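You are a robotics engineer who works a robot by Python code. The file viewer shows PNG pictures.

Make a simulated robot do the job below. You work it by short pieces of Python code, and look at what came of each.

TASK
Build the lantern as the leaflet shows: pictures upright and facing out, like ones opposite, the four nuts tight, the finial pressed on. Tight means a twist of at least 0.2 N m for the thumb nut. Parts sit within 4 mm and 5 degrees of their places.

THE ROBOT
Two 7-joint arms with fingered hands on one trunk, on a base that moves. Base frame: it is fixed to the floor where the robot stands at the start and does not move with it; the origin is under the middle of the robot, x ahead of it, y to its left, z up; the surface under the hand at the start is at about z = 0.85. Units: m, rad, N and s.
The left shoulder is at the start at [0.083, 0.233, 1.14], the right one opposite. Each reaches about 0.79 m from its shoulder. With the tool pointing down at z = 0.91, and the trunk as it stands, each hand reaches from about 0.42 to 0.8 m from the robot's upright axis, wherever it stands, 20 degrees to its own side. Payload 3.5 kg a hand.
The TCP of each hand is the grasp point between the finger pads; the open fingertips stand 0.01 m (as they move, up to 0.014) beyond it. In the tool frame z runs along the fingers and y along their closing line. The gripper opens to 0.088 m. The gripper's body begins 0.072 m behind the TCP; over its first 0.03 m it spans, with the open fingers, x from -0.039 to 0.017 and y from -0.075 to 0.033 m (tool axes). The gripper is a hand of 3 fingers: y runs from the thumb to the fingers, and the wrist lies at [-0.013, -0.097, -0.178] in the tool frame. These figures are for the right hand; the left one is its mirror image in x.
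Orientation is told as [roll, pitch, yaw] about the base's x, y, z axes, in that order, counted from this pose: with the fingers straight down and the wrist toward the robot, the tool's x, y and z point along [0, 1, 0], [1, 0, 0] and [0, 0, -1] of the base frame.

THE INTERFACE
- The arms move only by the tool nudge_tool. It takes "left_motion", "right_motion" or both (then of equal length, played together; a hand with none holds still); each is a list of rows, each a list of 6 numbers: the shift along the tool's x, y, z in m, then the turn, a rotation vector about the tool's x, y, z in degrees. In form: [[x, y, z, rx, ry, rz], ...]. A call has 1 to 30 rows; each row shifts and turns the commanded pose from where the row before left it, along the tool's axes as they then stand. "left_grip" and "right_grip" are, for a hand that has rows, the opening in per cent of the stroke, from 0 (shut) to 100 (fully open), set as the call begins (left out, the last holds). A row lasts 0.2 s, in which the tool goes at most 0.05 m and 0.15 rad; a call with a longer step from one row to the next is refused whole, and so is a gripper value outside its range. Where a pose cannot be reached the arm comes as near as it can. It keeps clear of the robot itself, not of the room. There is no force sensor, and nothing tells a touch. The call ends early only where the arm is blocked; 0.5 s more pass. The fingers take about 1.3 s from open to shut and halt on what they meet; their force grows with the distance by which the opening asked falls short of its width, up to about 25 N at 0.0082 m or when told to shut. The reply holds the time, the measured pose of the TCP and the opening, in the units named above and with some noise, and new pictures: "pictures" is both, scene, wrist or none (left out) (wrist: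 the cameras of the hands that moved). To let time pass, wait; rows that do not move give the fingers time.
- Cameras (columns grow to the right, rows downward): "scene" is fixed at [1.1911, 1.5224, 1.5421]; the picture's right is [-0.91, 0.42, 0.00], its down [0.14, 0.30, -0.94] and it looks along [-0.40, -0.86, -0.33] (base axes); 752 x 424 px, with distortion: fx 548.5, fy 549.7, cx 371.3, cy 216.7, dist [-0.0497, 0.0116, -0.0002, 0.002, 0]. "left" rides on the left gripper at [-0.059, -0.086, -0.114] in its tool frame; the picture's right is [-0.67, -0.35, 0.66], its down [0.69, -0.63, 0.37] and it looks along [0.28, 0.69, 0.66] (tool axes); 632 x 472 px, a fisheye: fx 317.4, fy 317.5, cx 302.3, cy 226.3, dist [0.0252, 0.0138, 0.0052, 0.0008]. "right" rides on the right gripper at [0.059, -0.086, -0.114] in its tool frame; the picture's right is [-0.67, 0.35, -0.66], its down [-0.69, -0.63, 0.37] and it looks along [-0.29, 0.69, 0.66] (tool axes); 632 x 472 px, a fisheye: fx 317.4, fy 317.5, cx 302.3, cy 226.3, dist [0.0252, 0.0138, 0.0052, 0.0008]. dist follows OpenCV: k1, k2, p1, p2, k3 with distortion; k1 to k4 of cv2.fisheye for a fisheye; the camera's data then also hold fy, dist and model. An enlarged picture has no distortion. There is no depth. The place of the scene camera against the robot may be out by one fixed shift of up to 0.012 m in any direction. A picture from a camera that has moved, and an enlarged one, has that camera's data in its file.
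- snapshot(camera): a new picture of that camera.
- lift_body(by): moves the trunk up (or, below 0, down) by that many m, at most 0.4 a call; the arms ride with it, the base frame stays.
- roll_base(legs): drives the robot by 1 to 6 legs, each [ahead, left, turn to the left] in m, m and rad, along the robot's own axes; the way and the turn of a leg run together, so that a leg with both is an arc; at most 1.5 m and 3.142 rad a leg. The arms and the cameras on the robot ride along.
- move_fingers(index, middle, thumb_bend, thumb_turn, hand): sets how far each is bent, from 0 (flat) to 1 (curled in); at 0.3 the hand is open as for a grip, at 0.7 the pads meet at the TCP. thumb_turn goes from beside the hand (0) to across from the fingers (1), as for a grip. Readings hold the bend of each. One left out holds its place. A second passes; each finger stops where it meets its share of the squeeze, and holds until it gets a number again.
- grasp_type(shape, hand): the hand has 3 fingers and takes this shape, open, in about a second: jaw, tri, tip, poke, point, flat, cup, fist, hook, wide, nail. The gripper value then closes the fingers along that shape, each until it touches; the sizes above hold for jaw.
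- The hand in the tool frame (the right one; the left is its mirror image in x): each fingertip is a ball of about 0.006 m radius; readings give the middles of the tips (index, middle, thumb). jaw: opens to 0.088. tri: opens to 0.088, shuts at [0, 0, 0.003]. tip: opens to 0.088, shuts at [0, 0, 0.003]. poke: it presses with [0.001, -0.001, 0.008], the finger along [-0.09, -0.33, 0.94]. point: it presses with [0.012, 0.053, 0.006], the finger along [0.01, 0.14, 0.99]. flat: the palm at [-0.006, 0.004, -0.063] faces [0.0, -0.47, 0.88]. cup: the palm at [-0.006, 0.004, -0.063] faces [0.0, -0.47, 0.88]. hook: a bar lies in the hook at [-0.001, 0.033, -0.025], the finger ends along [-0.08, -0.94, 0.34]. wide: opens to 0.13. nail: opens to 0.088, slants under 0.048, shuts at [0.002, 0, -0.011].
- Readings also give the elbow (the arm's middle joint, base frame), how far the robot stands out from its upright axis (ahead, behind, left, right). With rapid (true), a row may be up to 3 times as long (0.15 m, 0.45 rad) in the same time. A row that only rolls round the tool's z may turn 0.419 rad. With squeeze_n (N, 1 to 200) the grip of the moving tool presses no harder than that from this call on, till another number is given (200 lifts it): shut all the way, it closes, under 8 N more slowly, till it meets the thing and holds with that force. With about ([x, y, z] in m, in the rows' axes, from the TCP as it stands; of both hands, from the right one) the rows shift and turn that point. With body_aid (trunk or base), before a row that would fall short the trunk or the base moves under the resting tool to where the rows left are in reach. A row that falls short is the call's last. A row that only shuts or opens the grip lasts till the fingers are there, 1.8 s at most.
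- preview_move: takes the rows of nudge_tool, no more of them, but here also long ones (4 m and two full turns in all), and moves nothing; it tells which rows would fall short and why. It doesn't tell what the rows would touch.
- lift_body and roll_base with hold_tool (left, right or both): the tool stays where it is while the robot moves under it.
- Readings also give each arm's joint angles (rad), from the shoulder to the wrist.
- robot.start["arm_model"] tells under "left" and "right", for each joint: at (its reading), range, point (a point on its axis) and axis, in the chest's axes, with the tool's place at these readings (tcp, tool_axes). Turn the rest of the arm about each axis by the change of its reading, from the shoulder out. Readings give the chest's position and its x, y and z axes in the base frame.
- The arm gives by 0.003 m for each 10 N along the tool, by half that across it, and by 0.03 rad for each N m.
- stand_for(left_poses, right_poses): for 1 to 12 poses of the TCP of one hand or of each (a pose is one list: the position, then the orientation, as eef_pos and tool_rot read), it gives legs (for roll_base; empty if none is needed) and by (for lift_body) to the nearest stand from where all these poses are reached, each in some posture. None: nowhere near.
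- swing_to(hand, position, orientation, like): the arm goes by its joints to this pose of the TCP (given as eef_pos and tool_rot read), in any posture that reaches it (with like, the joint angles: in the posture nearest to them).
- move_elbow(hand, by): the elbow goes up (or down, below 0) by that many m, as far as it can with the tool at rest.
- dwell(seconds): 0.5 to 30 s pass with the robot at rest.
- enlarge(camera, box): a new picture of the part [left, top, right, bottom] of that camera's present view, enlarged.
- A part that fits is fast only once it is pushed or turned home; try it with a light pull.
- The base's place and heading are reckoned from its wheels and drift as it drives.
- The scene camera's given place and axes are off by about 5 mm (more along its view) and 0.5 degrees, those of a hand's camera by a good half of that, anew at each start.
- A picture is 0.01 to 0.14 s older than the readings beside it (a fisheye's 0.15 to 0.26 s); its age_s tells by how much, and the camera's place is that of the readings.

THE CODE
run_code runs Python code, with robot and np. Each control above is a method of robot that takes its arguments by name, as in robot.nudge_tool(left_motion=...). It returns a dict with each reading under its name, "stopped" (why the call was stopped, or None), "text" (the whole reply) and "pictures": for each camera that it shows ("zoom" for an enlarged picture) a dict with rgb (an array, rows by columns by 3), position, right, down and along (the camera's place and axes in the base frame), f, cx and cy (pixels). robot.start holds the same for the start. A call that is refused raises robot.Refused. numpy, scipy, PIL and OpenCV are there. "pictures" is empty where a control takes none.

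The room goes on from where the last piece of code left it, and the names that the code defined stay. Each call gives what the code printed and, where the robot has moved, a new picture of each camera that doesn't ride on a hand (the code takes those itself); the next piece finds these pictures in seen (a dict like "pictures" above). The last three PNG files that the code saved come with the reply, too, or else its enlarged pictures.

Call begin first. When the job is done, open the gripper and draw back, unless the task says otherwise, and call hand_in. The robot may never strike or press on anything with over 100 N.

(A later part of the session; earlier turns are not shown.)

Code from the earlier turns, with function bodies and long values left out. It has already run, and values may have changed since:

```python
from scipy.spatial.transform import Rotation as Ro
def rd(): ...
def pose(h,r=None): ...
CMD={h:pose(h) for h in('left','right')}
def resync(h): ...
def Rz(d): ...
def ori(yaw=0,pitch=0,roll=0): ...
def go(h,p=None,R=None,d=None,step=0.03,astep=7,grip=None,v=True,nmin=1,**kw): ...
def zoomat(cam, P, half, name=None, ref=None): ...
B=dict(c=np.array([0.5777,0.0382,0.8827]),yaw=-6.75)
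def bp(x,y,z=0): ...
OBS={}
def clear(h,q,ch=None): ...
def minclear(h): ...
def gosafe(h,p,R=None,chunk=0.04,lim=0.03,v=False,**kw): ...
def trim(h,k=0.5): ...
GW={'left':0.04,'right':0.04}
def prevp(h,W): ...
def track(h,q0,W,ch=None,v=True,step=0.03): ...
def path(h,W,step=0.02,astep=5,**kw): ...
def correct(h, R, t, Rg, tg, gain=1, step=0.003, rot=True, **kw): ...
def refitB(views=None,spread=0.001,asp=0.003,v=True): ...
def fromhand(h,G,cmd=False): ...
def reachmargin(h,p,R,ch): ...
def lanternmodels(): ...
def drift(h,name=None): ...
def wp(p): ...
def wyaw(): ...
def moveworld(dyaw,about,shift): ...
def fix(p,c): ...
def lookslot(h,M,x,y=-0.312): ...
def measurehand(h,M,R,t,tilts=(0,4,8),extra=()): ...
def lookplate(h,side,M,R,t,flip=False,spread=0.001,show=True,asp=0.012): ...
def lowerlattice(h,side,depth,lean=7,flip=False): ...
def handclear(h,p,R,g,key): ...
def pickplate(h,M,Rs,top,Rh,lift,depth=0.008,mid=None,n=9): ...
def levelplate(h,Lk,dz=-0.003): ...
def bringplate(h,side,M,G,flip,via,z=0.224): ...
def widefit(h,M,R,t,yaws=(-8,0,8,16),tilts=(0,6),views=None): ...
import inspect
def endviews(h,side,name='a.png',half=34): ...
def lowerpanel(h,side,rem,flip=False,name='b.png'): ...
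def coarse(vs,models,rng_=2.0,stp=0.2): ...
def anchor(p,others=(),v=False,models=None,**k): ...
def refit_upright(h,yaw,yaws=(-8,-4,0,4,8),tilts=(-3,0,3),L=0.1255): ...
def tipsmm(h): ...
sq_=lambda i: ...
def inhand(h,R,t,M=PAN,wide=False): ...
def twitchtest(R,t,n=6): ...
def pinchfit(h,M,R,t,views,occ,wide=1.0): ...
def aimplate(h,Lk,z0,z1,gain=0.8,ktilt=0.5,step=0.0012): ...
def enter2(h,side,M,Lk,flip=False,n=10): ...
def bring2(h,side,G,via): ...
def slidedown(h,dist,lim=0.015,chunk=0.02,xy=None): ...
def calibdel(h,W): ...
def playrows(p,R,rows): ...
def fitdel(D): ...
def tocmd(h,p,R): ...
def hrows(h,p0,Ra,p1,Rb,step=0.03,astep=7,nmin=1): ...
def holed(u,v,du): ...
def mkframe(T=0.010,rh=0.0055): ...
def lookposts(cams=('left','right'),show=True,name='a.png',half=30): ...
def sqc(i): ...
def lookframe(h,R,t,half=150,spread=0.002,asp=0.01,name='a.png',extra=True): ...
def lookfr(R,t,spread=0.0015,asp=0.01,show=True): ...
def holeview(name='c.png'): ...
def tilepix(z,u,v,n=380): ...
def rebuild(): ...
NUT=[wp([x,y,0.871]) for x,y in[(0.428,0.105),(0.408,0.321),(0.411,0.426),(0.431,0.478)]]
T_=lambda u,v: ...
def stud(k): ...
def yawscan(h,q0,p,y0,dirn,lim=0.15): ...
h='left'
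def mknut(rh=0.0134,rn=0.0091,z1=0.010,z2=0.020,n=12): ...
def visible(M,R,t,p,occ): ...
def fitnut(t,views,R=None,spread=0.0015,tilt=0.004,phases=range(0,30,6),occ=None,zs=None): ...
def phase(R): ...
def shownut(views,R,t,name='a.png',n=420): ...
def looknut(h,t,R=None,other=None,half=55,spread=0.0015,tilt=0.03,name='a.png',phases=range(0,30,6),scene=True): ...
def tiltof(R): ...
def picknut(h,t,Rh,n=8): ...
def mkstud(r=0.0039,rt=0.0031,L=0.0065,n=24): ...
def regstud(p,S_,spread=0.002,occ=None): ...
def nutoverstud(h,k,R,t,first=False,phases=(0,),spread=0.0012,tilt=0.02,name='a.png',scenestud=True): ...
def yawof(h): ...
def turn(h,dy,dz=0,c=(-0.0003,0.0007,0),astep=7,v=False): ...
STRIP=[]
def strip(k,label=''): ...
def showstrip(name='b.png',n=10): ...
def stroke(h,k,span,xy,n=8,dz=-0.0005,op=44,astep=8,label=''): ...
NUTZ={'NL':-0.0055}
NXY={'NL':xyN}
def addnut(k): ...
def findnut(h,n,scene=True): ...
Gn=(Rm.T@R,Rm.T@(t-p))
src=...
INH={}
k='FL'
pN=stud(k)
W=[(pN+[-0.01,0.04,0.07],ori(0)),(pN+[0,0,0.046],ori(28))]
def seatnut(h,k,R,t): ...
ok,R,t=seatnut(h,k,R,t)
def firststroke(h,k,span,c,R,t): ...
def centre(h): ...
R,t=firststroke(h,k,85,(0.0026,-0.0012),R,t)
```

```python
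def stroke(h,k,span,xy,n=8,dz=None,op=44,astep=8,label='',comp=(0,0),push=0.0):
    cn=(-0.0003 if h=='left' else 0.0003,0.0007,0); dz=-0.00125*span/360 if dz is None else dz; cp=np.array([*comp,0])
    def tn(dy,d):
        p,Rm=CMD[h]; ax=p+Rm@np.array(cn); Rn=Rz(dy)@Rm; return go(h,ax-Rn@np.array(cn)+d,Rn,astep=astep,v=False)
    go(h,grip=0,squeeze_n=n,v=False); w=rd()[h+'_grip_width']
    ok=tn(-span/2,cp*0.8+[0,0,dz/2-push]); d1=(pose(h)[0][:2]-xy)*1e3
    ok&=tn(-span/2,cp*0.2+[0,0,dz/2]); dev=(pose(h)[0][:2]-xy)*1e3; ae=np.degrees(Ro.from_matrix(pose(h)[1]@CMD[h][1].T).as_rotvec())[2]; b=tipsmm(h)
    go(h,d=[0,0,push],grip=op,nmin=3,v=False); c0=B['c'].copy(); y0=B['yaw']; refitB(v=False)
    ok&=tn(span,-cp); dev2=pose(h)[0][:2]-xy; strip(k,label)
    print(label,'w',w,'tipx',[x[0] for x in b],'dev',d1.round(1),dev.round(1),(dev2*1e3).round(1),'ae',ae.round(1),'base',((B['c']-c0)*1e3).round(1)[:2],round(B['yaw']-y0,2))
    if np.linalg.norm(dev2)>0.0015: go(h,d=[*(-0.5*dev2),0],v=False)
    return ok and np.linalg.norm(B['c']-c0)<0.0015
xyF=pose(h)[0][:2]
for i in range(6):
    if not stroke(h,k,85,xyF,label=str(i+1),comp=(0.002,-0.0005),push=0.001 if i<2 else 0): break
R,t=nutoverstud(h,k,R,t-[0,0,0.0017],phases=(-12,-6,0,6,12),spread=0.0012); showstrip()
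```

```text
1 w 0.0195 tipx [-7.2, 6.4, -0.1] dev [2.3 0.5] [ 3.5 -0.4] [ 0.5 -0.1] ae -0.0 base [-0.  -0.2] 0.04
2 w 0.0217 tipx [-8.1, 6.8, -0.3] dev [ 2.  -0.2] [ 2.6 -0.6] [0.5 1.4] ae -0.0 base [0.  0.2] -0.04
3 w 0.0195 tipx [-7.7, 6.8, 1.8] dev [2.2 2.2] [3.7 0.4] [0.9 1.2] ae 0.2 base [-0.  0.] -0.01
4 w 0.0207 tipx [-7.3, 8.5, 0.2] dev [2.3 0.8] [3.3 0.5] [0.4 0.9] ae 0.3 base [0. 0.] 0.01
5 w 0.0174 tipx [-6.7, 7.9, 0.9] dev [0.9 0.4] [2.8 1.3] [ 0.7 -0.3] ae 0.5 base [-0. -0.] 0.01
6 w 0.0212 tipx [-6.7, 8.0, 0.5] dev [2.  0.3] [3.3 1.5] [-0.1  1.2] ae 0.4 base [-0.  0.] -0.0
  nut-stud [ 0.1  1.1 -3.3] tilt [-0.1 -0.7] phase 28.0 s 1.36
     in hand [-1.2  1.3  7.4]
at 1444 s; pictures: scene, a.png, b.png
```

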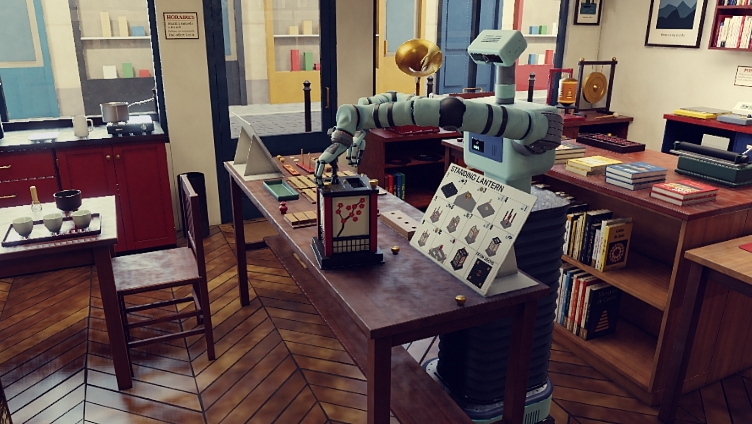

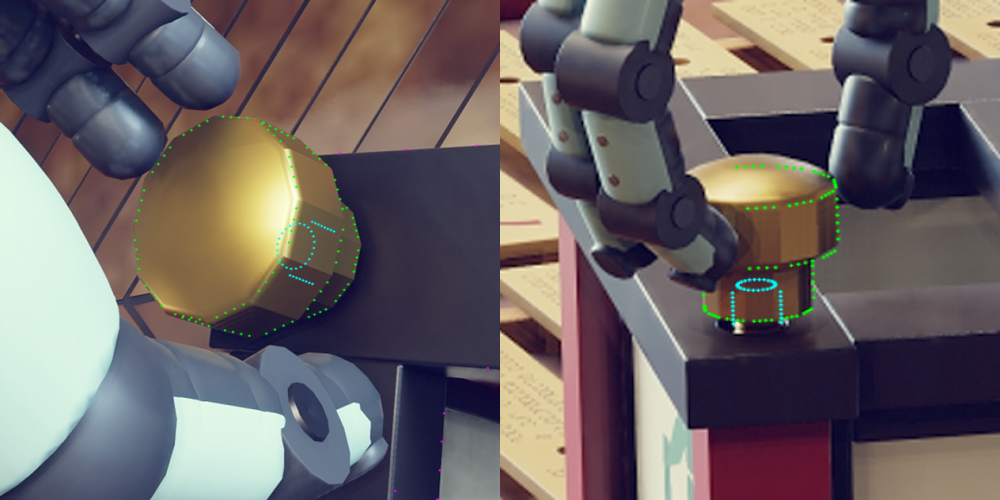

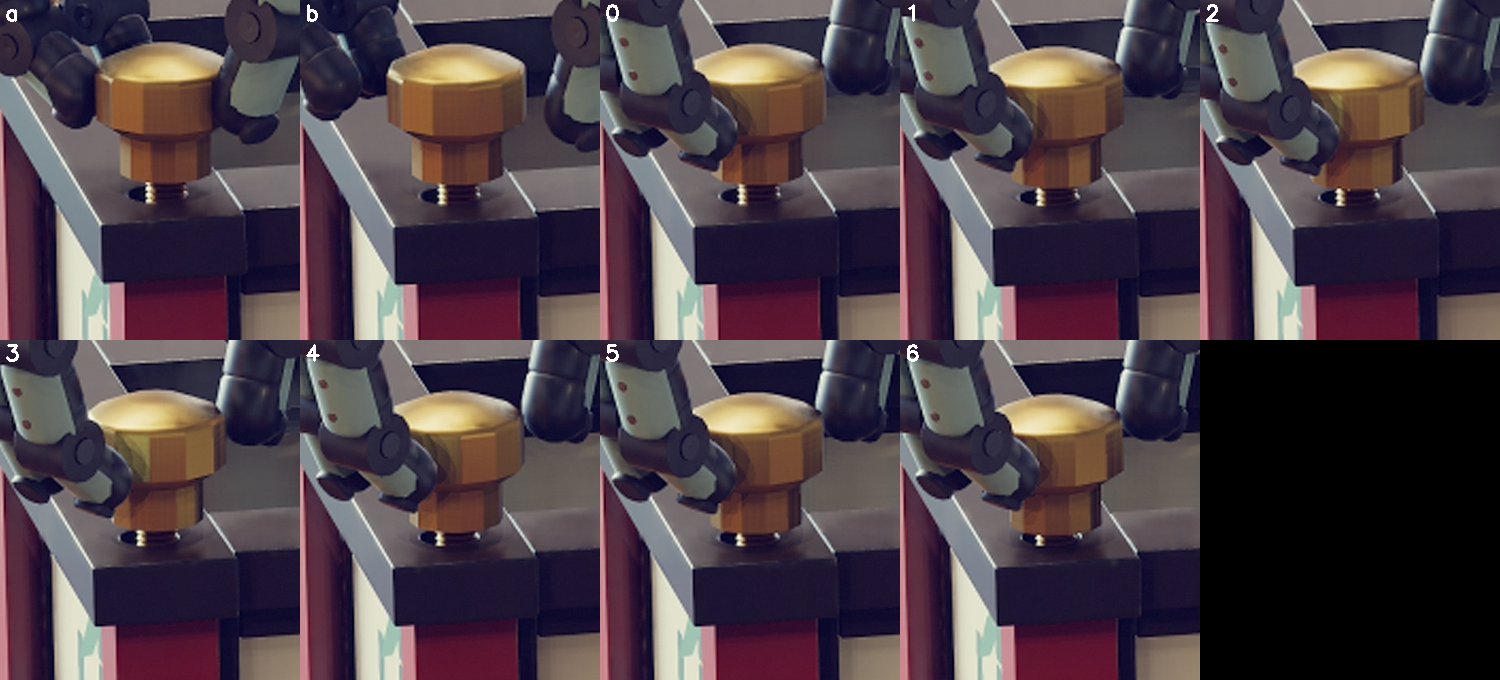

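```python
go(h,d=[0,0,-0.0008],v=False)
for i in range(6,14):
    if not stroke(h,k,85,xyF,label=str(i+1),comp=(-0.0005,0)): break
R,t=nutoverstud(h,k,R,t-[0,0,0.0023],phases=(-12,-6,0,6,12),spread=0.0012); showstrip(); NUTZ[k]=t[2]-pN[2]; NXY[k]=xyF
```

```text
7 w 0.0177 tipx [-8.3, 8.6, -1.3] dev [0.  1.4] [0.5 1.2] [ 1.1 -0.4] ae 0.7 base [0.  0.1] -0.0
8 w 0.022 tipx [-6.9, 6.8, 0.0] dev [1.5 1.3] [0.8 2.2] [-0.9  1.2] ae 0.6 base [-0.1 -0.3] 0.02
9 w 0.0207 tipx [-8.0, 7.2, -0.1] dev [0.6 2.2] [0.4 2.2] [-0.4  1.4] ae 0.6 base [-0.  -0.3] 0.06
10 w 0.0197 tipx [-8.2, 6.5, -0.2] dev [0.2 2.1] [-0.5  1.8] [-0.6 -0.3] ae 0.9 base [0.1 0.5] -0.12
11 w 0.0223 tipx [-7.5, 8.3, 0.9] dev [1.  1.9] [0.6 1.6] [ 1.  -0.3] ae 1.0 base [-0.  -0.1] 0.03
12 w 0.0195 tipx [-7.2, 7.7, 0.7] dev [0.4 0.6] [0.7 0.4] [0.8 2.6] ae 1.0 base [ 0. -0.] 0.01
13 w 0.0205 tipx [-7.6, 6.7, 0.0] dev [ 0.5 -0.3] [0.  0.8] [ 0.1 -1.8] ae 0.9 base [-0.  -0.1] 0.01
14 w 0.0173 tipx [-7.7, 8.1, 0.5] dev [0.7 1.6] [0.7 0.9] [0.5 0.2] ae 1.0 base [0.  0.2] -0.02
  nut-stud [-0.6 -1.2 -4.7] tilt [0.5 0.6] phase 21.0 s 1.31
     in hand [-1.2  1.4  4.8]
at 1531 s; pictures: scene, a.png, b.png
```

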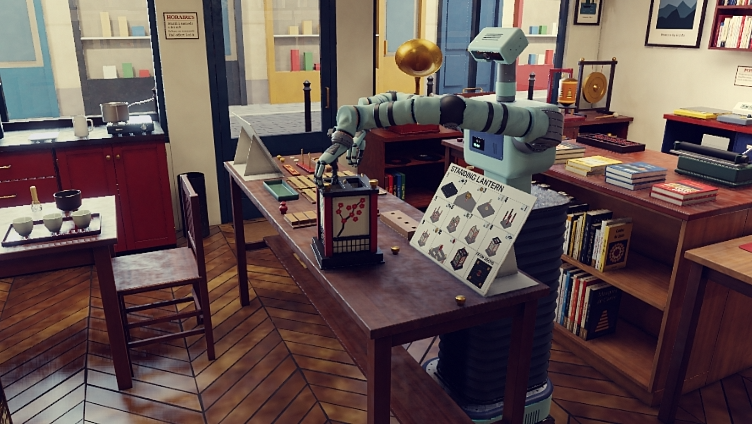

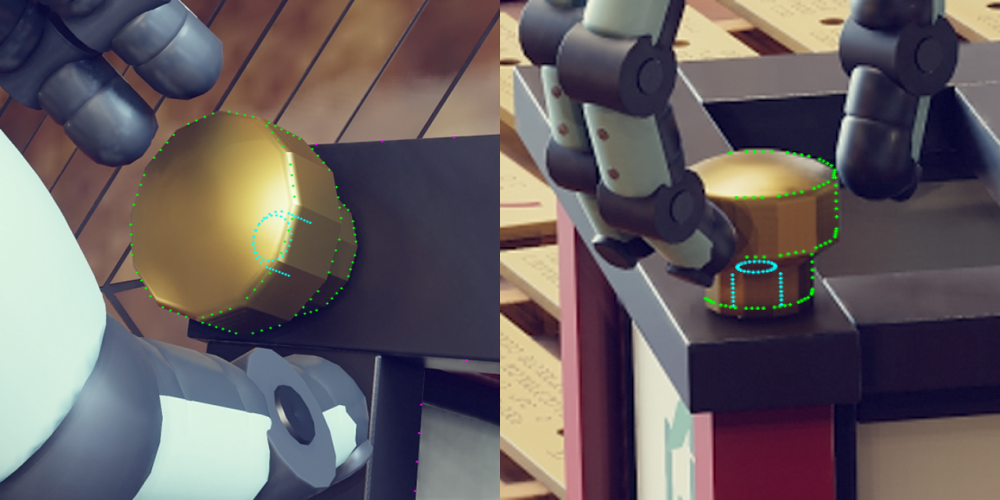

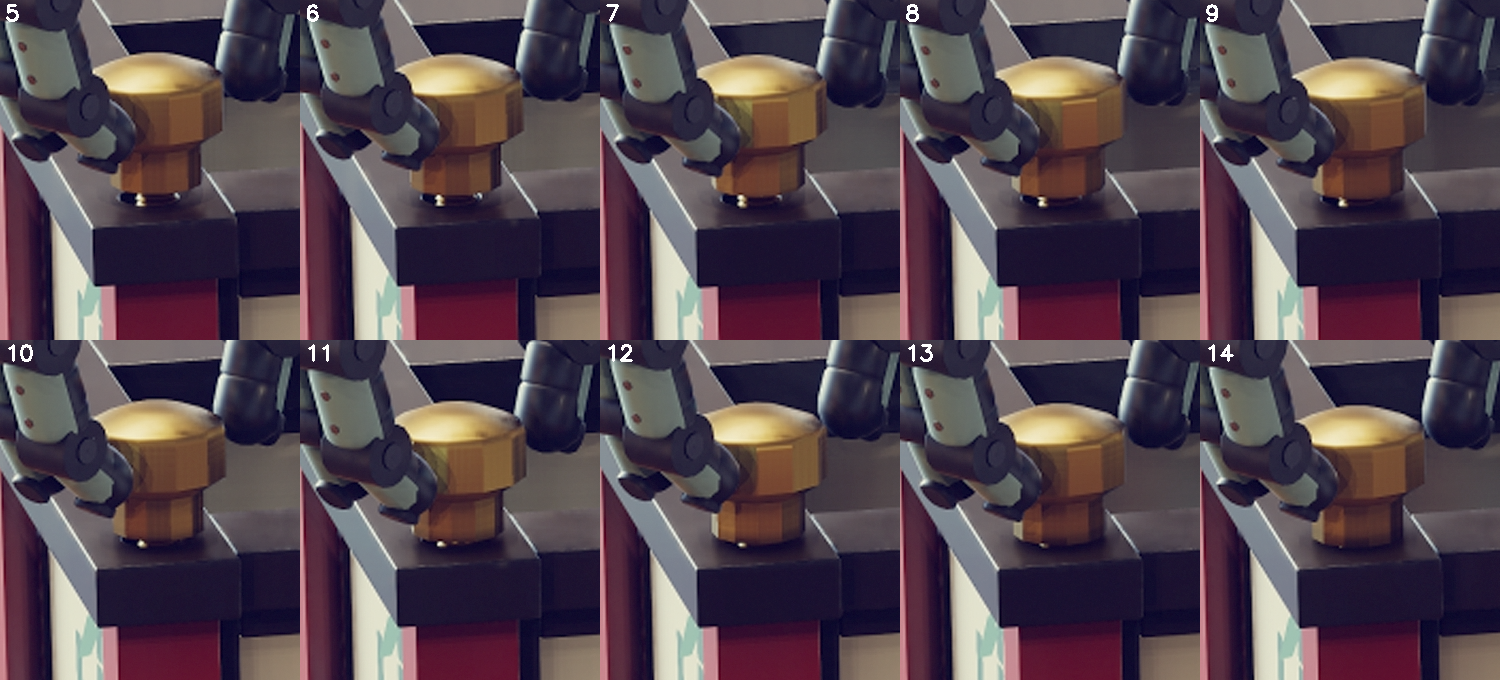

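```python
gosafe('right',[0.48,-0.33,1.15],ori(20))
go(h,d=[0,0,0.05],step=0.01); addnut('FL'); resync(h); gosafe(h,[0.56,0.30,1.17],ori(-20))
n4=NUT[3]*[1,1,0]+[0,-0.003,0.85]
track(h,rd()[h+'_joint angles'],[(n4+[0.03,-0.04,0.2],ori(-60)),(n4+[0,0,0.06],ori(-65)),(n4+[0,0,0.018],ori(-65))])
gosafe(h,n4+[0.03,-0.04,0.2],ori(-60)); gosafe(h,n4+[0,0,0.06],ori(-65),lim=0.025); trim(h,0.7)
R,t=findnut(h,n4,scene=False); print(rd()[h+'_joint angles'])
```

```text
right pos [ 0.4806 -0.3311  1.148 ] rpy [ 0.2 -0.1 20.1] err_mm [ 0.6 -1.1 -2. ] aerr [0.2 0.  0.1] w 0.0154 ('chest', ('upper', 0.172))
left pos [0.6558 0.1027 1.1592] rpy [-0.3 -0.2 28.9] err_mm [1.8 3.6 3.1] aerr [-0.4 -0.4  0.8] w 0.0386
left pos [0.5551 0.2987 1.1702] rpy [  0.3   0.1 -19.5] err_mm [-4.9 -1.3  0.2] aerr [ 0.4 -0.   0.5] w 0.0386 ('chest', ('upper', 0.133))
    [ 1.22  1.63 -1.33  1.69  2.6  -1.02 -0.74] elb [0.15 0.6  1.29] err 0.0 lim 0.27 (0.132, 'leaf', 'upper')
    [ 0.9   1.5  -1.35  1.52  2.72 -0.89 -1.25] elb [0.15 0.6  1.23] err 0.0 lim 0.15 (0.088, 'leaf', 'thumb')
    [ 0.84  1.42 -1.34  1.44  2.72 -0.85 -1.34] elb [0.16 0.59 1.21] err 0.0 lim 0.14 (0.071, 'leaf', 'thumb')
left pos [0.4538 0.436  1.052 ] rpy [  0.    0.2 -59.7] err_mm [-8.  -1.3  2. ] aerr [0.1 0.1 0.3] w 0.0386 ('leaf', ('upper', 0.135))
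left pos [0.4238 0.4726 0.9106] rpy [  0.1   0.2 -64.5] err_mm [-8.  -4.7  0.6] aerr [0.2 0.  0.5] w 0.0386 ('leaf', ('thumb', 0.081))
[0.4303 0.4771 0.8484] 1.3888216
[0.906, 1.532, -1.353, 1.595, 2.618, -0.838, -1.164]
at 1553 s; pictures: scene, a.png
```

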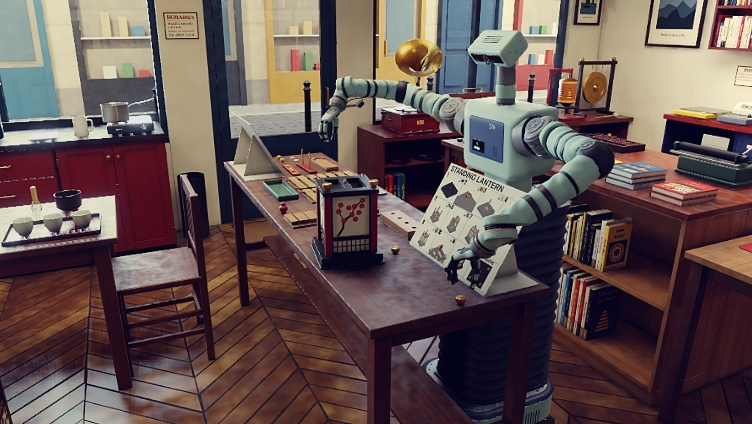

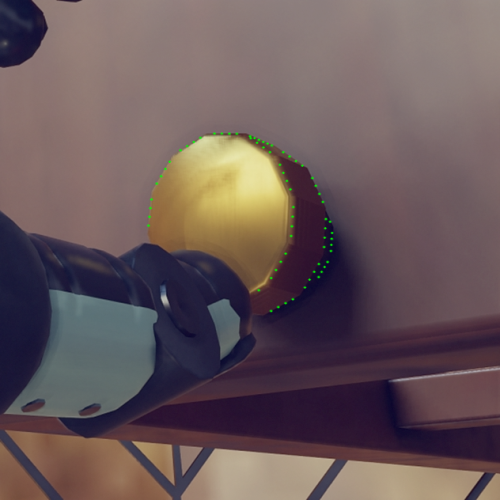

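```python
resync(h); go(h,t*[1,1,0]+[0,0,0.895],ori(-65),step=0.005); trim(h,0.7)
R,t=findnut(h,t*[1,1,0]+[0,0,0.8495],scene=False); t[2]=0.8495
R,t=picknut(h,t+ori(-65)@[0,0.0007,0],ori(-65)); p,Rm=pose(h); Gn=(Rm.T@R,Rm.T@(t-p))
```

```text
left pos [0.4305 0.4784 0.8963] rpy [  0.2  -0.1 -65.1] err_mm [0.2 1.3 1.3] aerr [ 0.  -0.2 -0.1] w 0.0386
[0.4305 0.4775 0.849 ] 1.4104846
left pos [0.4321 0.4749 0.8839] rpy [  0.2  -0.1 -65.1] err_mm [ 1.3 -1.9 -0.1] aerr [ 0.  -0.2 -0.1] w 0.0386 ('leaf', ('thumb', 0.075))
left pos [0.4301 0.4775 0.8702] rpy [ -0.1   0.3 -65. ] err_mm [-0.7  0.7  2.2] aerr [ 0.3  0.2 -0. ] w 0.0386
('leaf', ('thumb', 0.071))
left pos [0.43   0.4774 0.8704] rpy [  0.    0.3 -65. ] err_mm [-0.8  0.6  2.4] aerr [ 0.3  0.1 -0. ] w 0.0217 [0.6, 0.61, 0.6, 1.0]
[[-7.6, 16.4, 3.0], [7.7, 16.2, 3.3], [-0.3, -16.8, 1.8]]
left pos [0.4293 0.477  0.8879] rpy [  0.    0.3 -65. ] err_mm [-1.5  0.2 -0.1] aerr [ 0.3  0.1 -0. ] w 0.0193
[[-7.8, 15.6, 3.0], [7.7, 16.2, 3.3], [-0.4, -16.4, 2.9]]
in hand [-0.2 -2.7 18.5] tilt [ 0.9 -0. ] s 1.2252471
at 1561 s; pictures: scene, a.png
```

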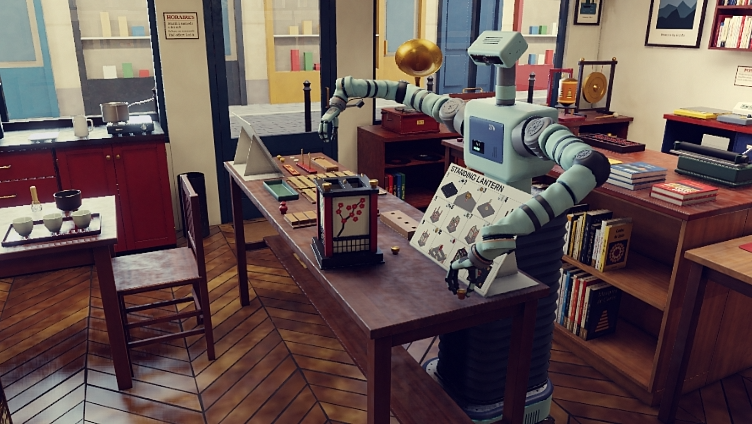

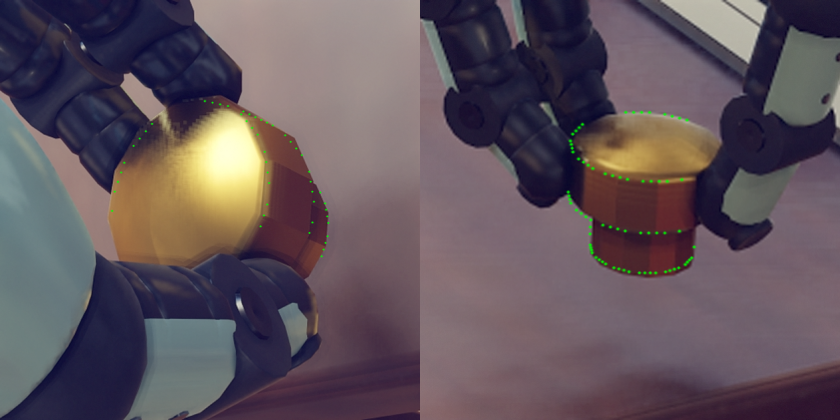

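```python
k='NR'; pN=stud(k)
gosafe(h,CMD[h][0]+[0.015,-0.03,0.12],lim=0.02); gosafe(h,[0.50,0.30,1.18],ori(-45))
W=[(pN+[0.0,0.08,0.085],ori(-5)),(pN+[0,0,0.06],ori(22)),(pN+[0,0,0.046],ori(22))]
if prevp(h,W+[(pN+[0,0,0.012],ori(22)),(pN+[0,0,0.012],ori(-40)),(pN+[0,0,0.012],ori(-105))]): path(h,W)
trim(h,0.7); print(rd()[h+'_elbow'],tipsmm(h))
Gn=(Gn[0],np.array([0,0,0.0185])); R,t=fromhand(h,Gn); R,t=nutoverstud(h,k,R,t,first=True,phases=range(0,30,6),spread=0.0025)
```

```text
left pos [0.4473 0.4484 1.0091] rpy [ -0.4   0.1 -65.1] err_mm [1.5 1.6 1.1] aerr [-0.1  0.4 -0.1] w 0.0212 ('leaf', ('upper', 0.118))
left pos [0.5036 0.3011 1.1806] rpy [ -0.3  -0.1 -45. ] err_mm [3.6 1.1 0.6] aerr [-0.3  0.1  0. ] w 0.02 ('leaf', ('upper', 0.13))
15 rows: every row is in reach | left 
   [2.046, 0.749, -1.567, 1.742, 1.819, -1.461, 1.843] ('lant', ('thumb', 0.085)) 0.021
   [2.187, 0.319, -1.73, 1.354, 2.087, -1.676, 2.342] ('chest', ('upper', 0.049)) 0.0216
   [2.168, 0.307, -1.74, 1.363, 2.061, -1.656, 2.358] ('lant', ('thumb', 0.037)) 0.0216
left pos [ 0.4985 -0.0049  1.1421] rpy [ 0.1  0.2 22.1] err_mm [6.  0.7 0.4] aerr [0.  0.3 0.1] w 0.0216
[0.3045, 0.2328, 1.3952] [[-7.6, 15.8, 3.1], [7.8, 15.4, 2.9], [0.1, -17.1, 2.3]]
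  nut-stud [ 4.9  2.3 29.6] tilt [ 0.5 -0.2] phase 4.0 s 1.39
     in hand [-0.2 -1.7  3.8]
at 1576 s; pictures: scene, a.png
```

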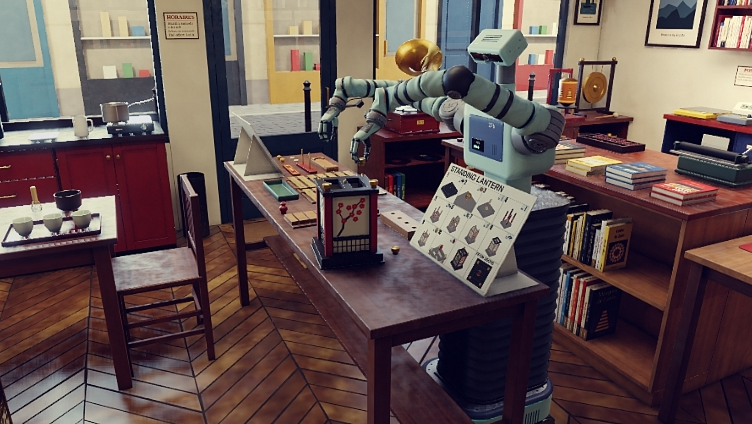

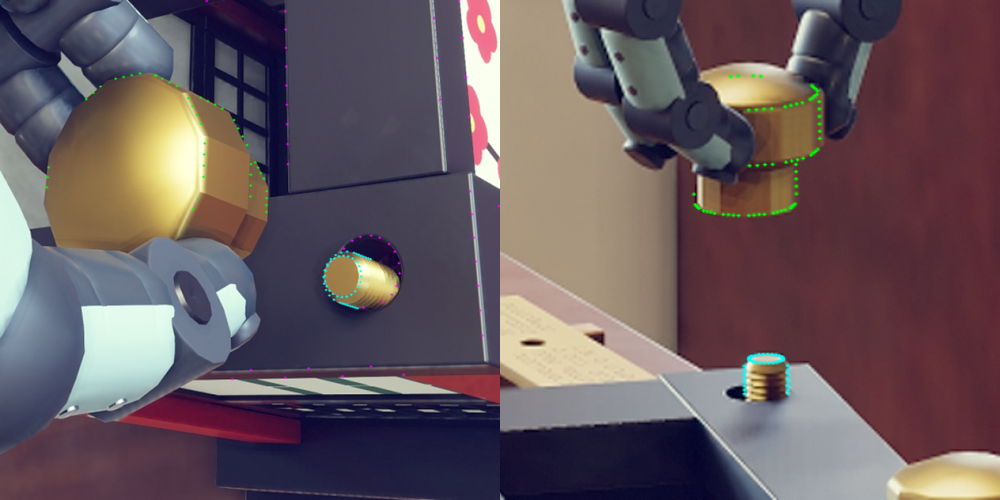

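```python
ok,R,t=seatnut(h,k,R,t); print(ok,tipsmm(h))
```

```text
nut-stud [-0.2  1.1 26.2] tilt [ 1.9 -0.8] phase 2.0 s 1.36
     in hand [ 0.  -0.6  3. ]
  nut-stud [0.5 1.4 6.3] tilt [ 2.5 -0.5] phase 7.0 s 1.33
     in hand [-1.5  0.6  4.4]
  nut-stud [ 0.5 -0.1  0.5] tilt [ 1.7 -0.3] phase 4.0 s 1.42
     in hand [-0.4 -2.2  3.3]
  nut-stud [ 0.7  1.1 -1.1] tilt [ 1.7 -1.8] phase 5.0 s 1.4
     in hand [0.3 0.5 2.1]
left pos [ 0.4937 -0.0079  1.1107] rpy [ 0.1  0.1 22.1] err_mm [2.3 1.7 2.2] aerr [ 0. -0.  0.] w 0.0221
  nut-stud [-0.6  1.1 -1.3] tilt [ 1.3 -2.6] phase 5.0 s 1.39
     in hand [-0.8  0.   4.4]
True [[-6.6, 15.1, 2.9], [7.8, 15.4, 2.9], [0.6, -17.9, 1.5]]
at 1585 s; pictures: scene, b.png, a.png
```

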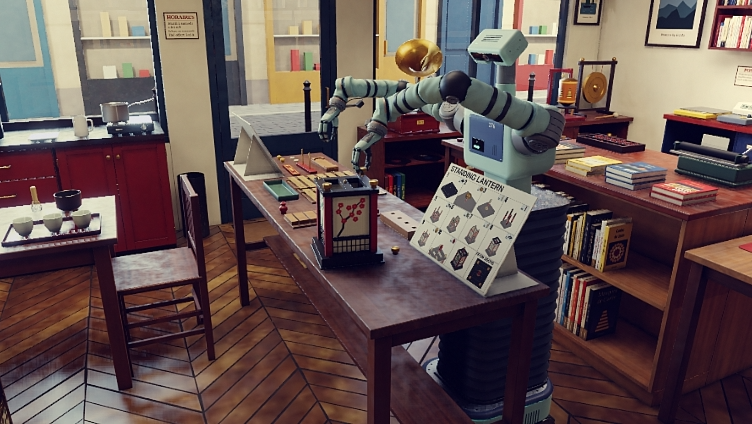

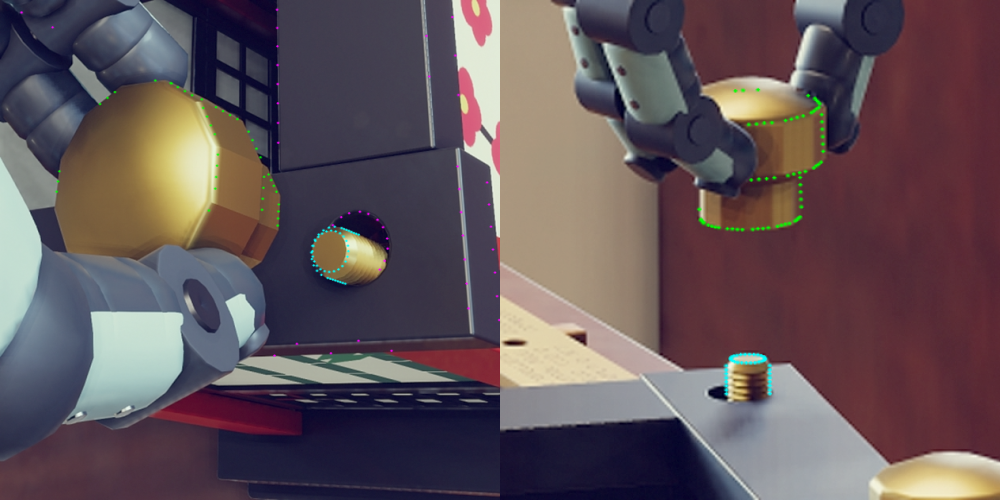

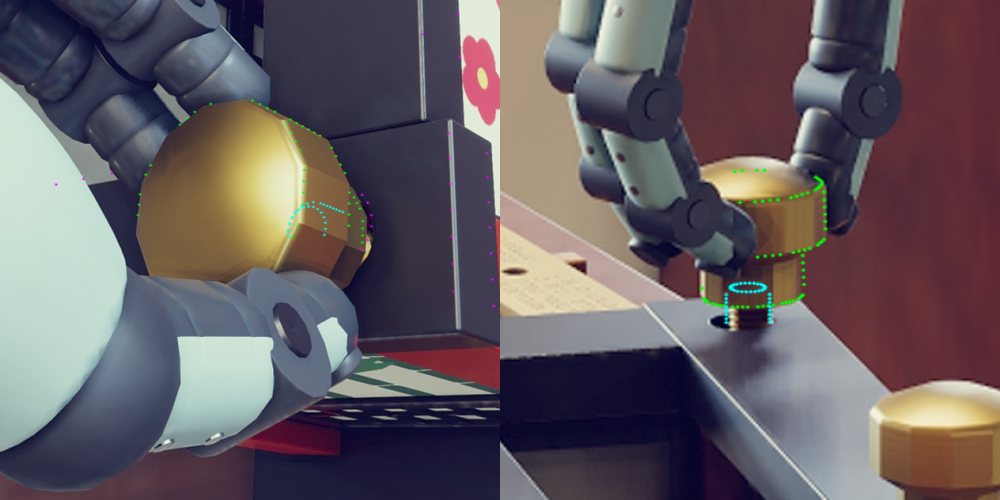

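```python
STRIP.clear(); R,t=firststroke(h,k,125,(-0.0003,-0.0003),R,t); showstrip(); print(minclear(h))
```

```text
dev [-0.3  0.3] [[-6.6, 15.1, 2.9], [7.8, 15.4, 2.9], [0.2, -16.6, 3.0]]
  dev [-0.2 -0.6] [[-6.6, 15.1, 2.9], [7.8, 15.4, 2.9], [0.3, -17.1, 2.3]]
base moved [-0. -0. -0.] -0.01 -> [0.5748 0.0493 0.8857] -11.32
  nut-stud [ 0.5 -0.2 -1.7] tilt [ 0.  -0.2] phase 29.0 s 1.34
     in hand [-1.2 -0.1  1.9]
('lant', ('thumb', 0.011))
at 1598 s; pictures: scene, a.png, b.png
```

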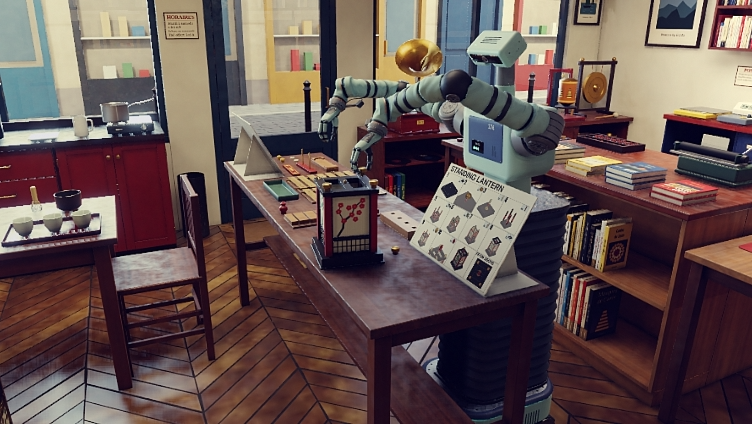

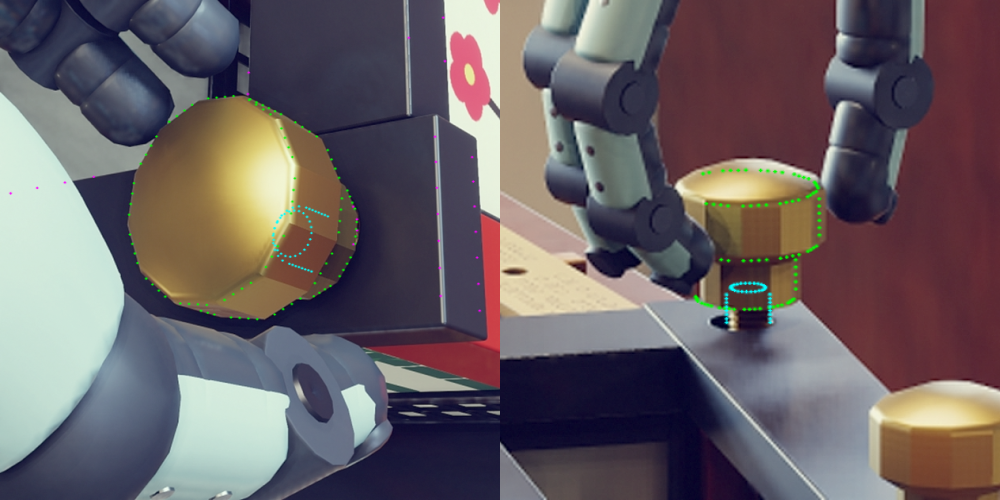

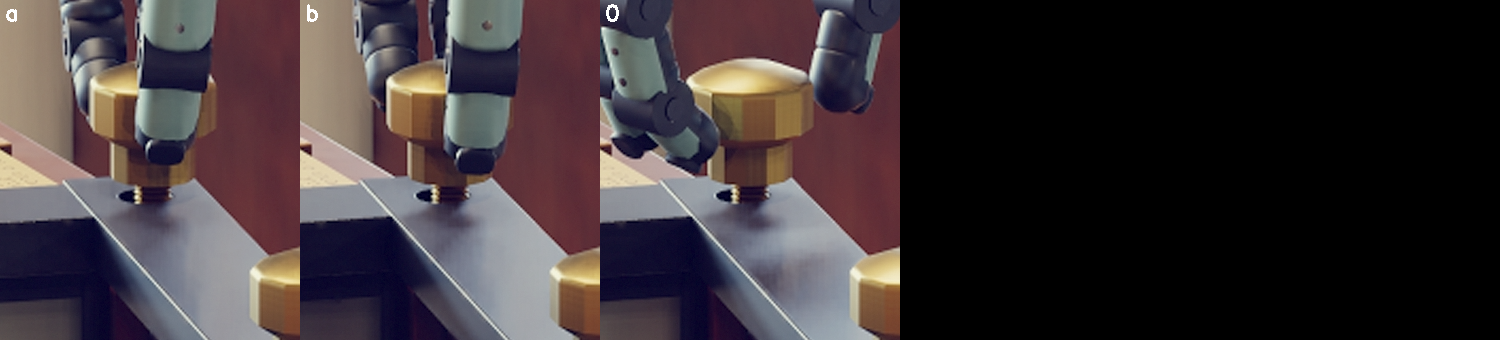

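```python
go(h,d=CMD[h][1]@[-0.0005,-0.0005,-0.001],v=False); xyR=pose(h)[0][:2]
for i in range(9):
    if not stroke(h,k,125,xyR,label=str(i+1),push=0.001 if i<1 else 0): break
R,t=nutoverstud(h,k,R,t-[0,0,0.0039],phases=(-12,-6,0,6,12),spread=0.0012); showstrip(); NUTZ[k]=t[2]-pN[2]; NXY[k]=xyR
```

```text
1 w 0.0202 tipx [-7.2, 7.1, -0.4] dev [0.  0.3] [1.9 1.4] [0.5 0.4] ae -0.1 base [-0.  -0.3] 0.04
2 w 0.0193 tipx [-6.5, 7.2, 1.2] dev [2.4 0.6] [1.9 0.4] [0.4 1.2] ae -0.2 base [0.1 0.2] -0.02
3 w 0.0196 tipx [-7.6, 6.6, 0.7] dev [0.8 2.9] [1.6 1.7] [-0.5  2.1] ae 0.1 base [-0. -0.] -0.0
4 w 0.017 tipx [-6.8, 7.4, 1.2] dev [ 0.5 -0.6] [ 1.2 -0.4] [0.1 0. ] ae 0.1 base [ 0.  -0.1] 0.02
5 w 0.021 tipx [-6.9, 6.8, -0.1] dev [-0.2  0.6] [1.9 1.1] [0.8 1. ] ae -0.3 base [-0.  -0.2] 0.01
6 w 0.0211 tipx [-8.4, 6.7, 0.8] dev [1.1 2. ] [1.6 1.5] [-0.2  0.9] ae 0.0 base [0.  0.2] -0.02
7 w 0.023 tipx [-6.6, 6.9, 0.3] dev [-0.5  2.3] [2. 1.] [-0.3 -0.1] ae 0.0 base [-0.   0.1] -0.04
8 w 0.0202 tipx [-7.3, 7.2, 1.2] dev [1.  1.6] [0.1 1.4] [-0.9  0.8] ae -0.2 base [ 0. -0.] 0.01
9 w 0.0179 tipx [-8.0, 7.9, 0.5] dev [0.1 1.3] [2.5 2.4] [-0.9  0.9] ae -0.1 base [ 0. -0.] 0.02
  nut-stud [-0.9  0.9 -4.7] tilt [ 0.1 -0.7] phase 26.0 s 1.35
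     in hand [-2.5  0.8  7.1]
at 1707 s; pictures: scene, a.png, b.png
```

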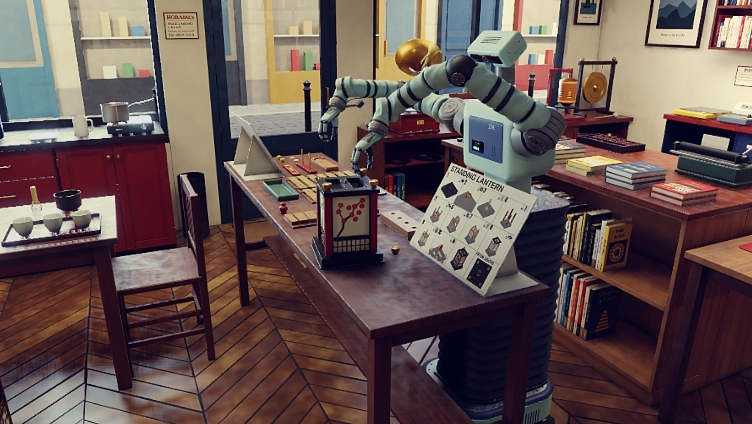

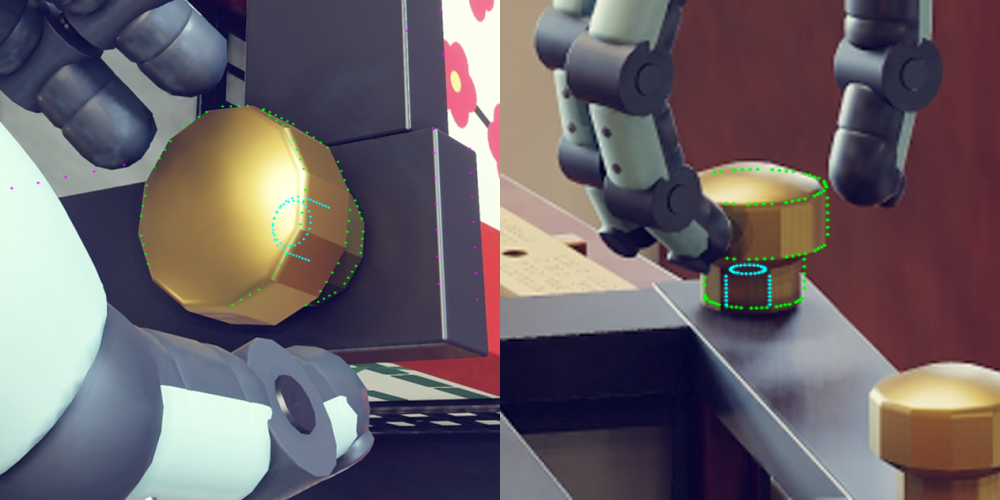

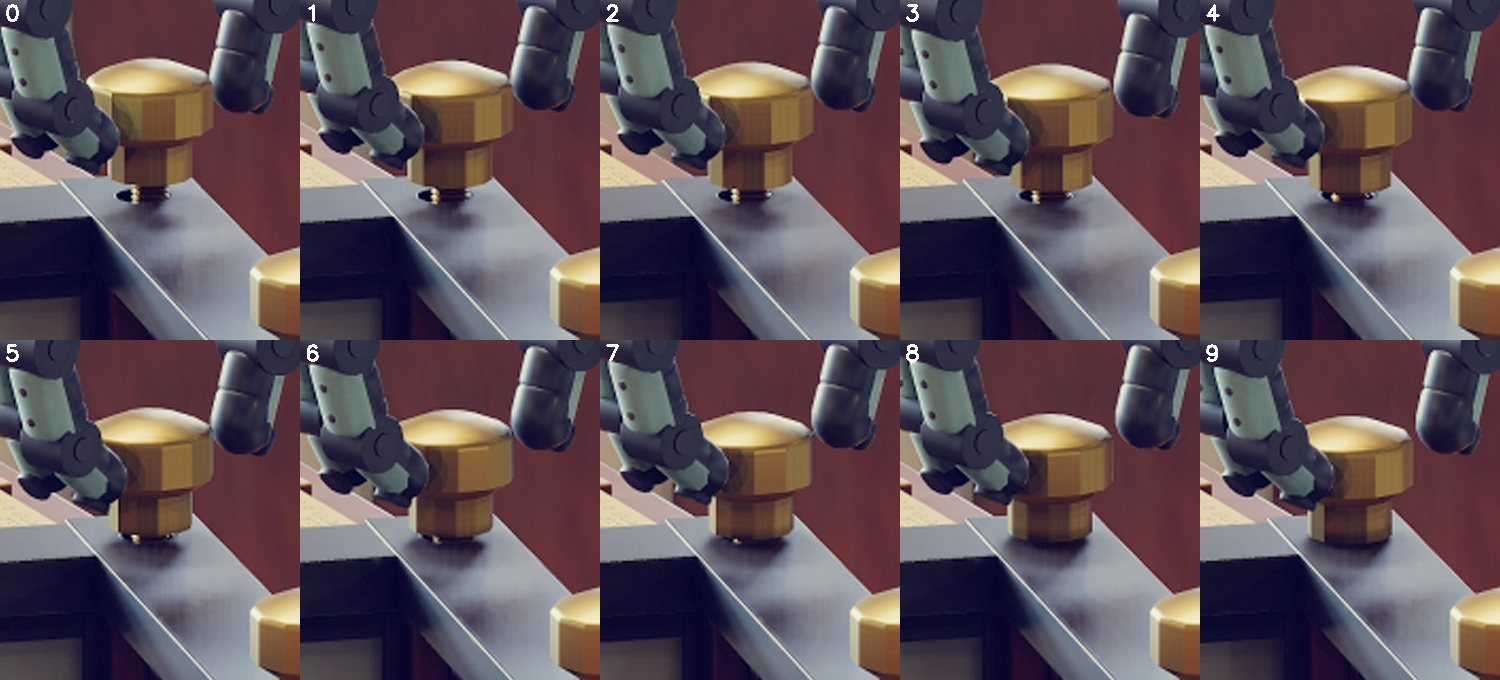

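```python
go(h,d=[0,0,0.06],step=0.01); addnut('NR'); resync(h); gosafe(h,[0.50,0.15,1.2],ori(-10)); gosafe(h,[0.56,0.36,1.22],ori(-25))
n1=NUT[0]*[1,1,0]+[0,-0.001,0.85]
# fuller lantern obstacle: add base rim and panel faces
ex=[list(bp(x,s*0.102,z)) for x in np.arange(-0.102,0.103,0.017) for s in(1,-1) for z in(-0.025,0)]+[list(bp(s*0.102,y,z)) for y in np.arange(-0.102,0.103,0.017) for s in(1,-1) for z in(-0.025,0)]
ex+=[list(bp(s*0.072,y,z)) for y in np.arange(-0.06,0.061,0.02) for s in(1,-1) for z in np.arange(0.02,0.19,0.02)]+[list(bp(y,s*0.072,z)) for y in np.arange(-0.06,0.061,0.02) for s in(1,-1) for z in np.arange(0.02,0.19,0.02)]
OBS['lant']=np.r_[OBS['lant'],ex]
for y in(45,60,75):
    print('right',y); track('right',rd()['right_joint angles'],[([0.42,-0.12,1.18],ori(y)),(n1+[-0.02,-0.02,0.3],ori(y)),(n1+[-0.01,0,0.15],ori(y)),(n1+[0,0,0.06],ori(y)),(n1+[0,0,0.018],ori(y))])
    print({kk:handclear('right',n1+[0,0,0.018],ori(y),0.038,kk) for kk in('lant','leaf')})
for y in(-60,-70,-80): print('left',y,{kk:handclear('left',n1+[0,0,0.018],ori(y),0.038,kk) for kk in('lant','leaf')})
print('FR right +',yawscan('right',rd()['right_joint angles'],stud('FR')+[0,0,0.014],20,1)); print('FR right -',yawscan('right',rd()['right_joint angles'],stud('FR')+[0,0,0.014],20,-1))
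```

```text
left pos [ 0.4911 -0.0059  1.1717] rpy [-0.2  0.3 22.2] err_mm [0.7 5.8 5.4] aerr [-0.3  0.1  0.2] w 0.0373
left pos [0.4984 0.1495 1.1985] rpy [  0.3  -0.1 -10.2] err_mm [-1.6 -0.5 -1.5] aerr [ 0.3 -0.2 -0.2] w 0.0373 ('chest', ('upper', 0.088))
left pos [0.5563 0.3582 1.2223] rpy [  0.1  -0.1 -25.3] err_mm [-3.7 -1.8  2.3] aerr [ 0.  -0.1 -0.3] w 0.0373 ('chest', ('upper', 0.129))
right 45
    [ 1.18  1.44 -0.67  2.16  2.07 -1.38  0.67] elb [ 0.19 -0.42  1.28] err 0.0 lim 0.36 (0.118, 'lant', 'f1')
    [ 1.53  0.81 -1.01  2.1   1.69 -1.55  1.33] elb [ 0.33 -0.28  1.27] err 0.0 lim 0.31 (0.063, 'lant', 'f2')
    [ 1.22  0.65 -1.17  2.03  1.22 -1.41  1.28] elb [ 0.32 -0.26  1.16] err 0.0 lim 0.31 (0.044, 'lant', 'f2')
    [ 1.05  0.58 -1.25  1.88  0.97 -1.23  1.15] elb [ 0.3  -0.26  1.11] err 0.0 lim 0.31 (0.036, 'lant', 'f2')
    [ 0.99  0.54 -1.28  1.79  0.86 -1.14  1.11] elb [ 0.29 -0.25  1.08] err 0.0 lim 0.31 (0.018, 'lant', 'f2')
{'lant': ('f2', 0.0148), 'leaf': ('cam', 0.0197)}
right 60
    [ 1.15  1.41 -0.64  2.06  2.26 -1.41  0.32] elb [ 0.2  -0.42  1.27] err 0.0 lim 0.46 (0.119, 'lant', 'f2')
    [ 1.48  0.82 -0.96  2.04  1.8  -1.42  0.92] elb [ 0.32 -0.29  1.26] err 0.0 lim 0.4 (0.065, 'lant', 'f2')
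    [ 1.17  0.67 -1.1   1.97  1.35 -1.26  0.84] elb [ 0.32 -0.27  1.15] err 0.0 lim 0.4 (0.051, 'lant', 'f2')
    [ 1.01  0.59 -1.16  1.82  1.15 -1.1   0.68] elb [ 0.3  -0.26  1.1 ] err 0.0 lim 0.4 (0.039, 'lant', 'f2')
    [ 0.94  0.55 -1.19  1.73  1.07 -1.02  0.62] elb [ 0.28 -0.26  1.08] err 0.0 lim 0.4 (0.023, 'lant', 'f2')
{'lant': ('f2', 0.0221), 'leaf': ('cam', 0.0316)}
right 75
    [ 1.15  1.34 -0.63  1.94  2.45 -1.52  0.04] elb [ 0.21 -0.41  1.26] err 0.0 lim 0.41 (0.118, 'lant', 'f2')
    [ 1.44  0.81 -0.92  1.95  1.97 -1.39  0.54] elb [ 0.32 -0.29  1.25] err 0.0 lim 0.41 (0.068, 'lant', 'f2')
    [ 1.15  0.65 -1.04  1.88  1.57 -1.22  0.41] elb [ 0.31 -0.27  1.14] err 0.0 lim 0.41 (0.045, 'lant', 'hand')
    [ 0.99  0.57 -1.09  1.73  1.42 -1.09  0.22] elb [ 0.29 -0.26  1.09] err 0.0 lim 0.41 (0.02, 'lant', 'fore')
    [ 0.92  0.53 -1.11  1.64  1.36 -1.01  0.13] elb [ 0.28 -0.25  1.07] err 0.0 lim 0.41 (0.02, 'lant', 'fore')
{'lant': ('f2', 0.03), 'leaf': ('cam', 0.0559)}
left -60 {'lant': ('f2', 0.0141), 'leaf': ('cam', 0.031)}
left -70 {'lant': ('f2', 0.0163), 'leaf': ('cam', 0.0427)}
left -80 {'lant': ('f2', 0.0208), 'leaf': ('cam', 0.0563)}
FR right + (np.int64(80), array([ 1.46,  0.52, -0.7 ,  0.68,  2.2 , -1.75, -0.46]), ('err', np.float64(0.003), 'lim', np.float64(0.16), 'chest', ('upper', 0.086), np.float64(0.48)))
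FR right - (np.int64(-70), array([ 1.73,  0.23, -1.28,  0.57,  1.81, -2.31,  2.66]), ('err', np.float64(0.021), 'lim', np.float64(0.16), 'chest', ('upper', 0.055), np.float64(0.38)))
at 1722 s; pictures: scene
```

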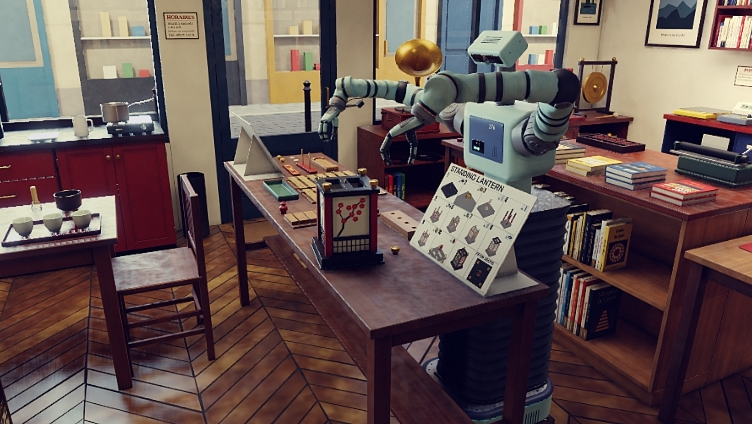

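```python
h='right'; resync(h); go(h,grip=44,nmin=2,v=False); GW[h]=0.038
ok=gosafe(h,[0.41,-0.12,1.19],ori(66)) and gosafe(h,n1+[-0.025,-0.02,0.3],ori(66)) and gosafe(h,n1+[-0.015,0,0.15],ori(66),lim=0.02)
trim(h,0.8); ok=ok and gosafe(h,n1+[-0.003,0,0.055],ori(66),lim=0.015); trim(h,0.7); print(ok,rd()[h+'_elbow'],clear(h,rd()[h+'_joint angles']))
R,t=findnut(h,n1,scene=False); zoomat('scene',n1+[0,0,0.1],60,'b.png')
```

```text
right pos [ 0.4119 -0.119   1.1901] rpy [-0.1 -0.1 65.5] err_mm [1.9 1.  0.1] aerr [ 0.  -0.1 -0.5] w 0.0376 ('lant', ('f2', 0.117))
right pos [0.4051 0.0897 1.1501] rpy [-0.2  0.1 66. ] err_mm [1.3 3.4 0.1] aerr [-0.2 -0.1  0. ] w 0.0376 ('lant', ('f2', 0.091))
right pos [0.4138 0.1082 1.0015] rpy [-0.2  0.1 66. ] err_mm [0.  1.9 1.5] aerr [-0.2 -0.1  0. ] w 0.0376 ('lant', ('hand', 0.059))
right pos [0.4278 0.1069 0.9056] rpy [-0.2  0.1 66. ] err_mm [2.  0.6 0.6] aerr [-0.2 -0.1  0. ] w 0.0376 ('lant', ('f2', 0.036))
True [0.2957, -0.2584, 1.0954] {'leaf': ('cam', 0.059), 'chest': ('upper', 0.114), 'posts': ('thumb', 5.908), 'lant': ('f2', 0.036)}
[0.4284 0.1007 0.8521] 1.3774117
at 1742 s; pictures: scene, a.png, b.png
```

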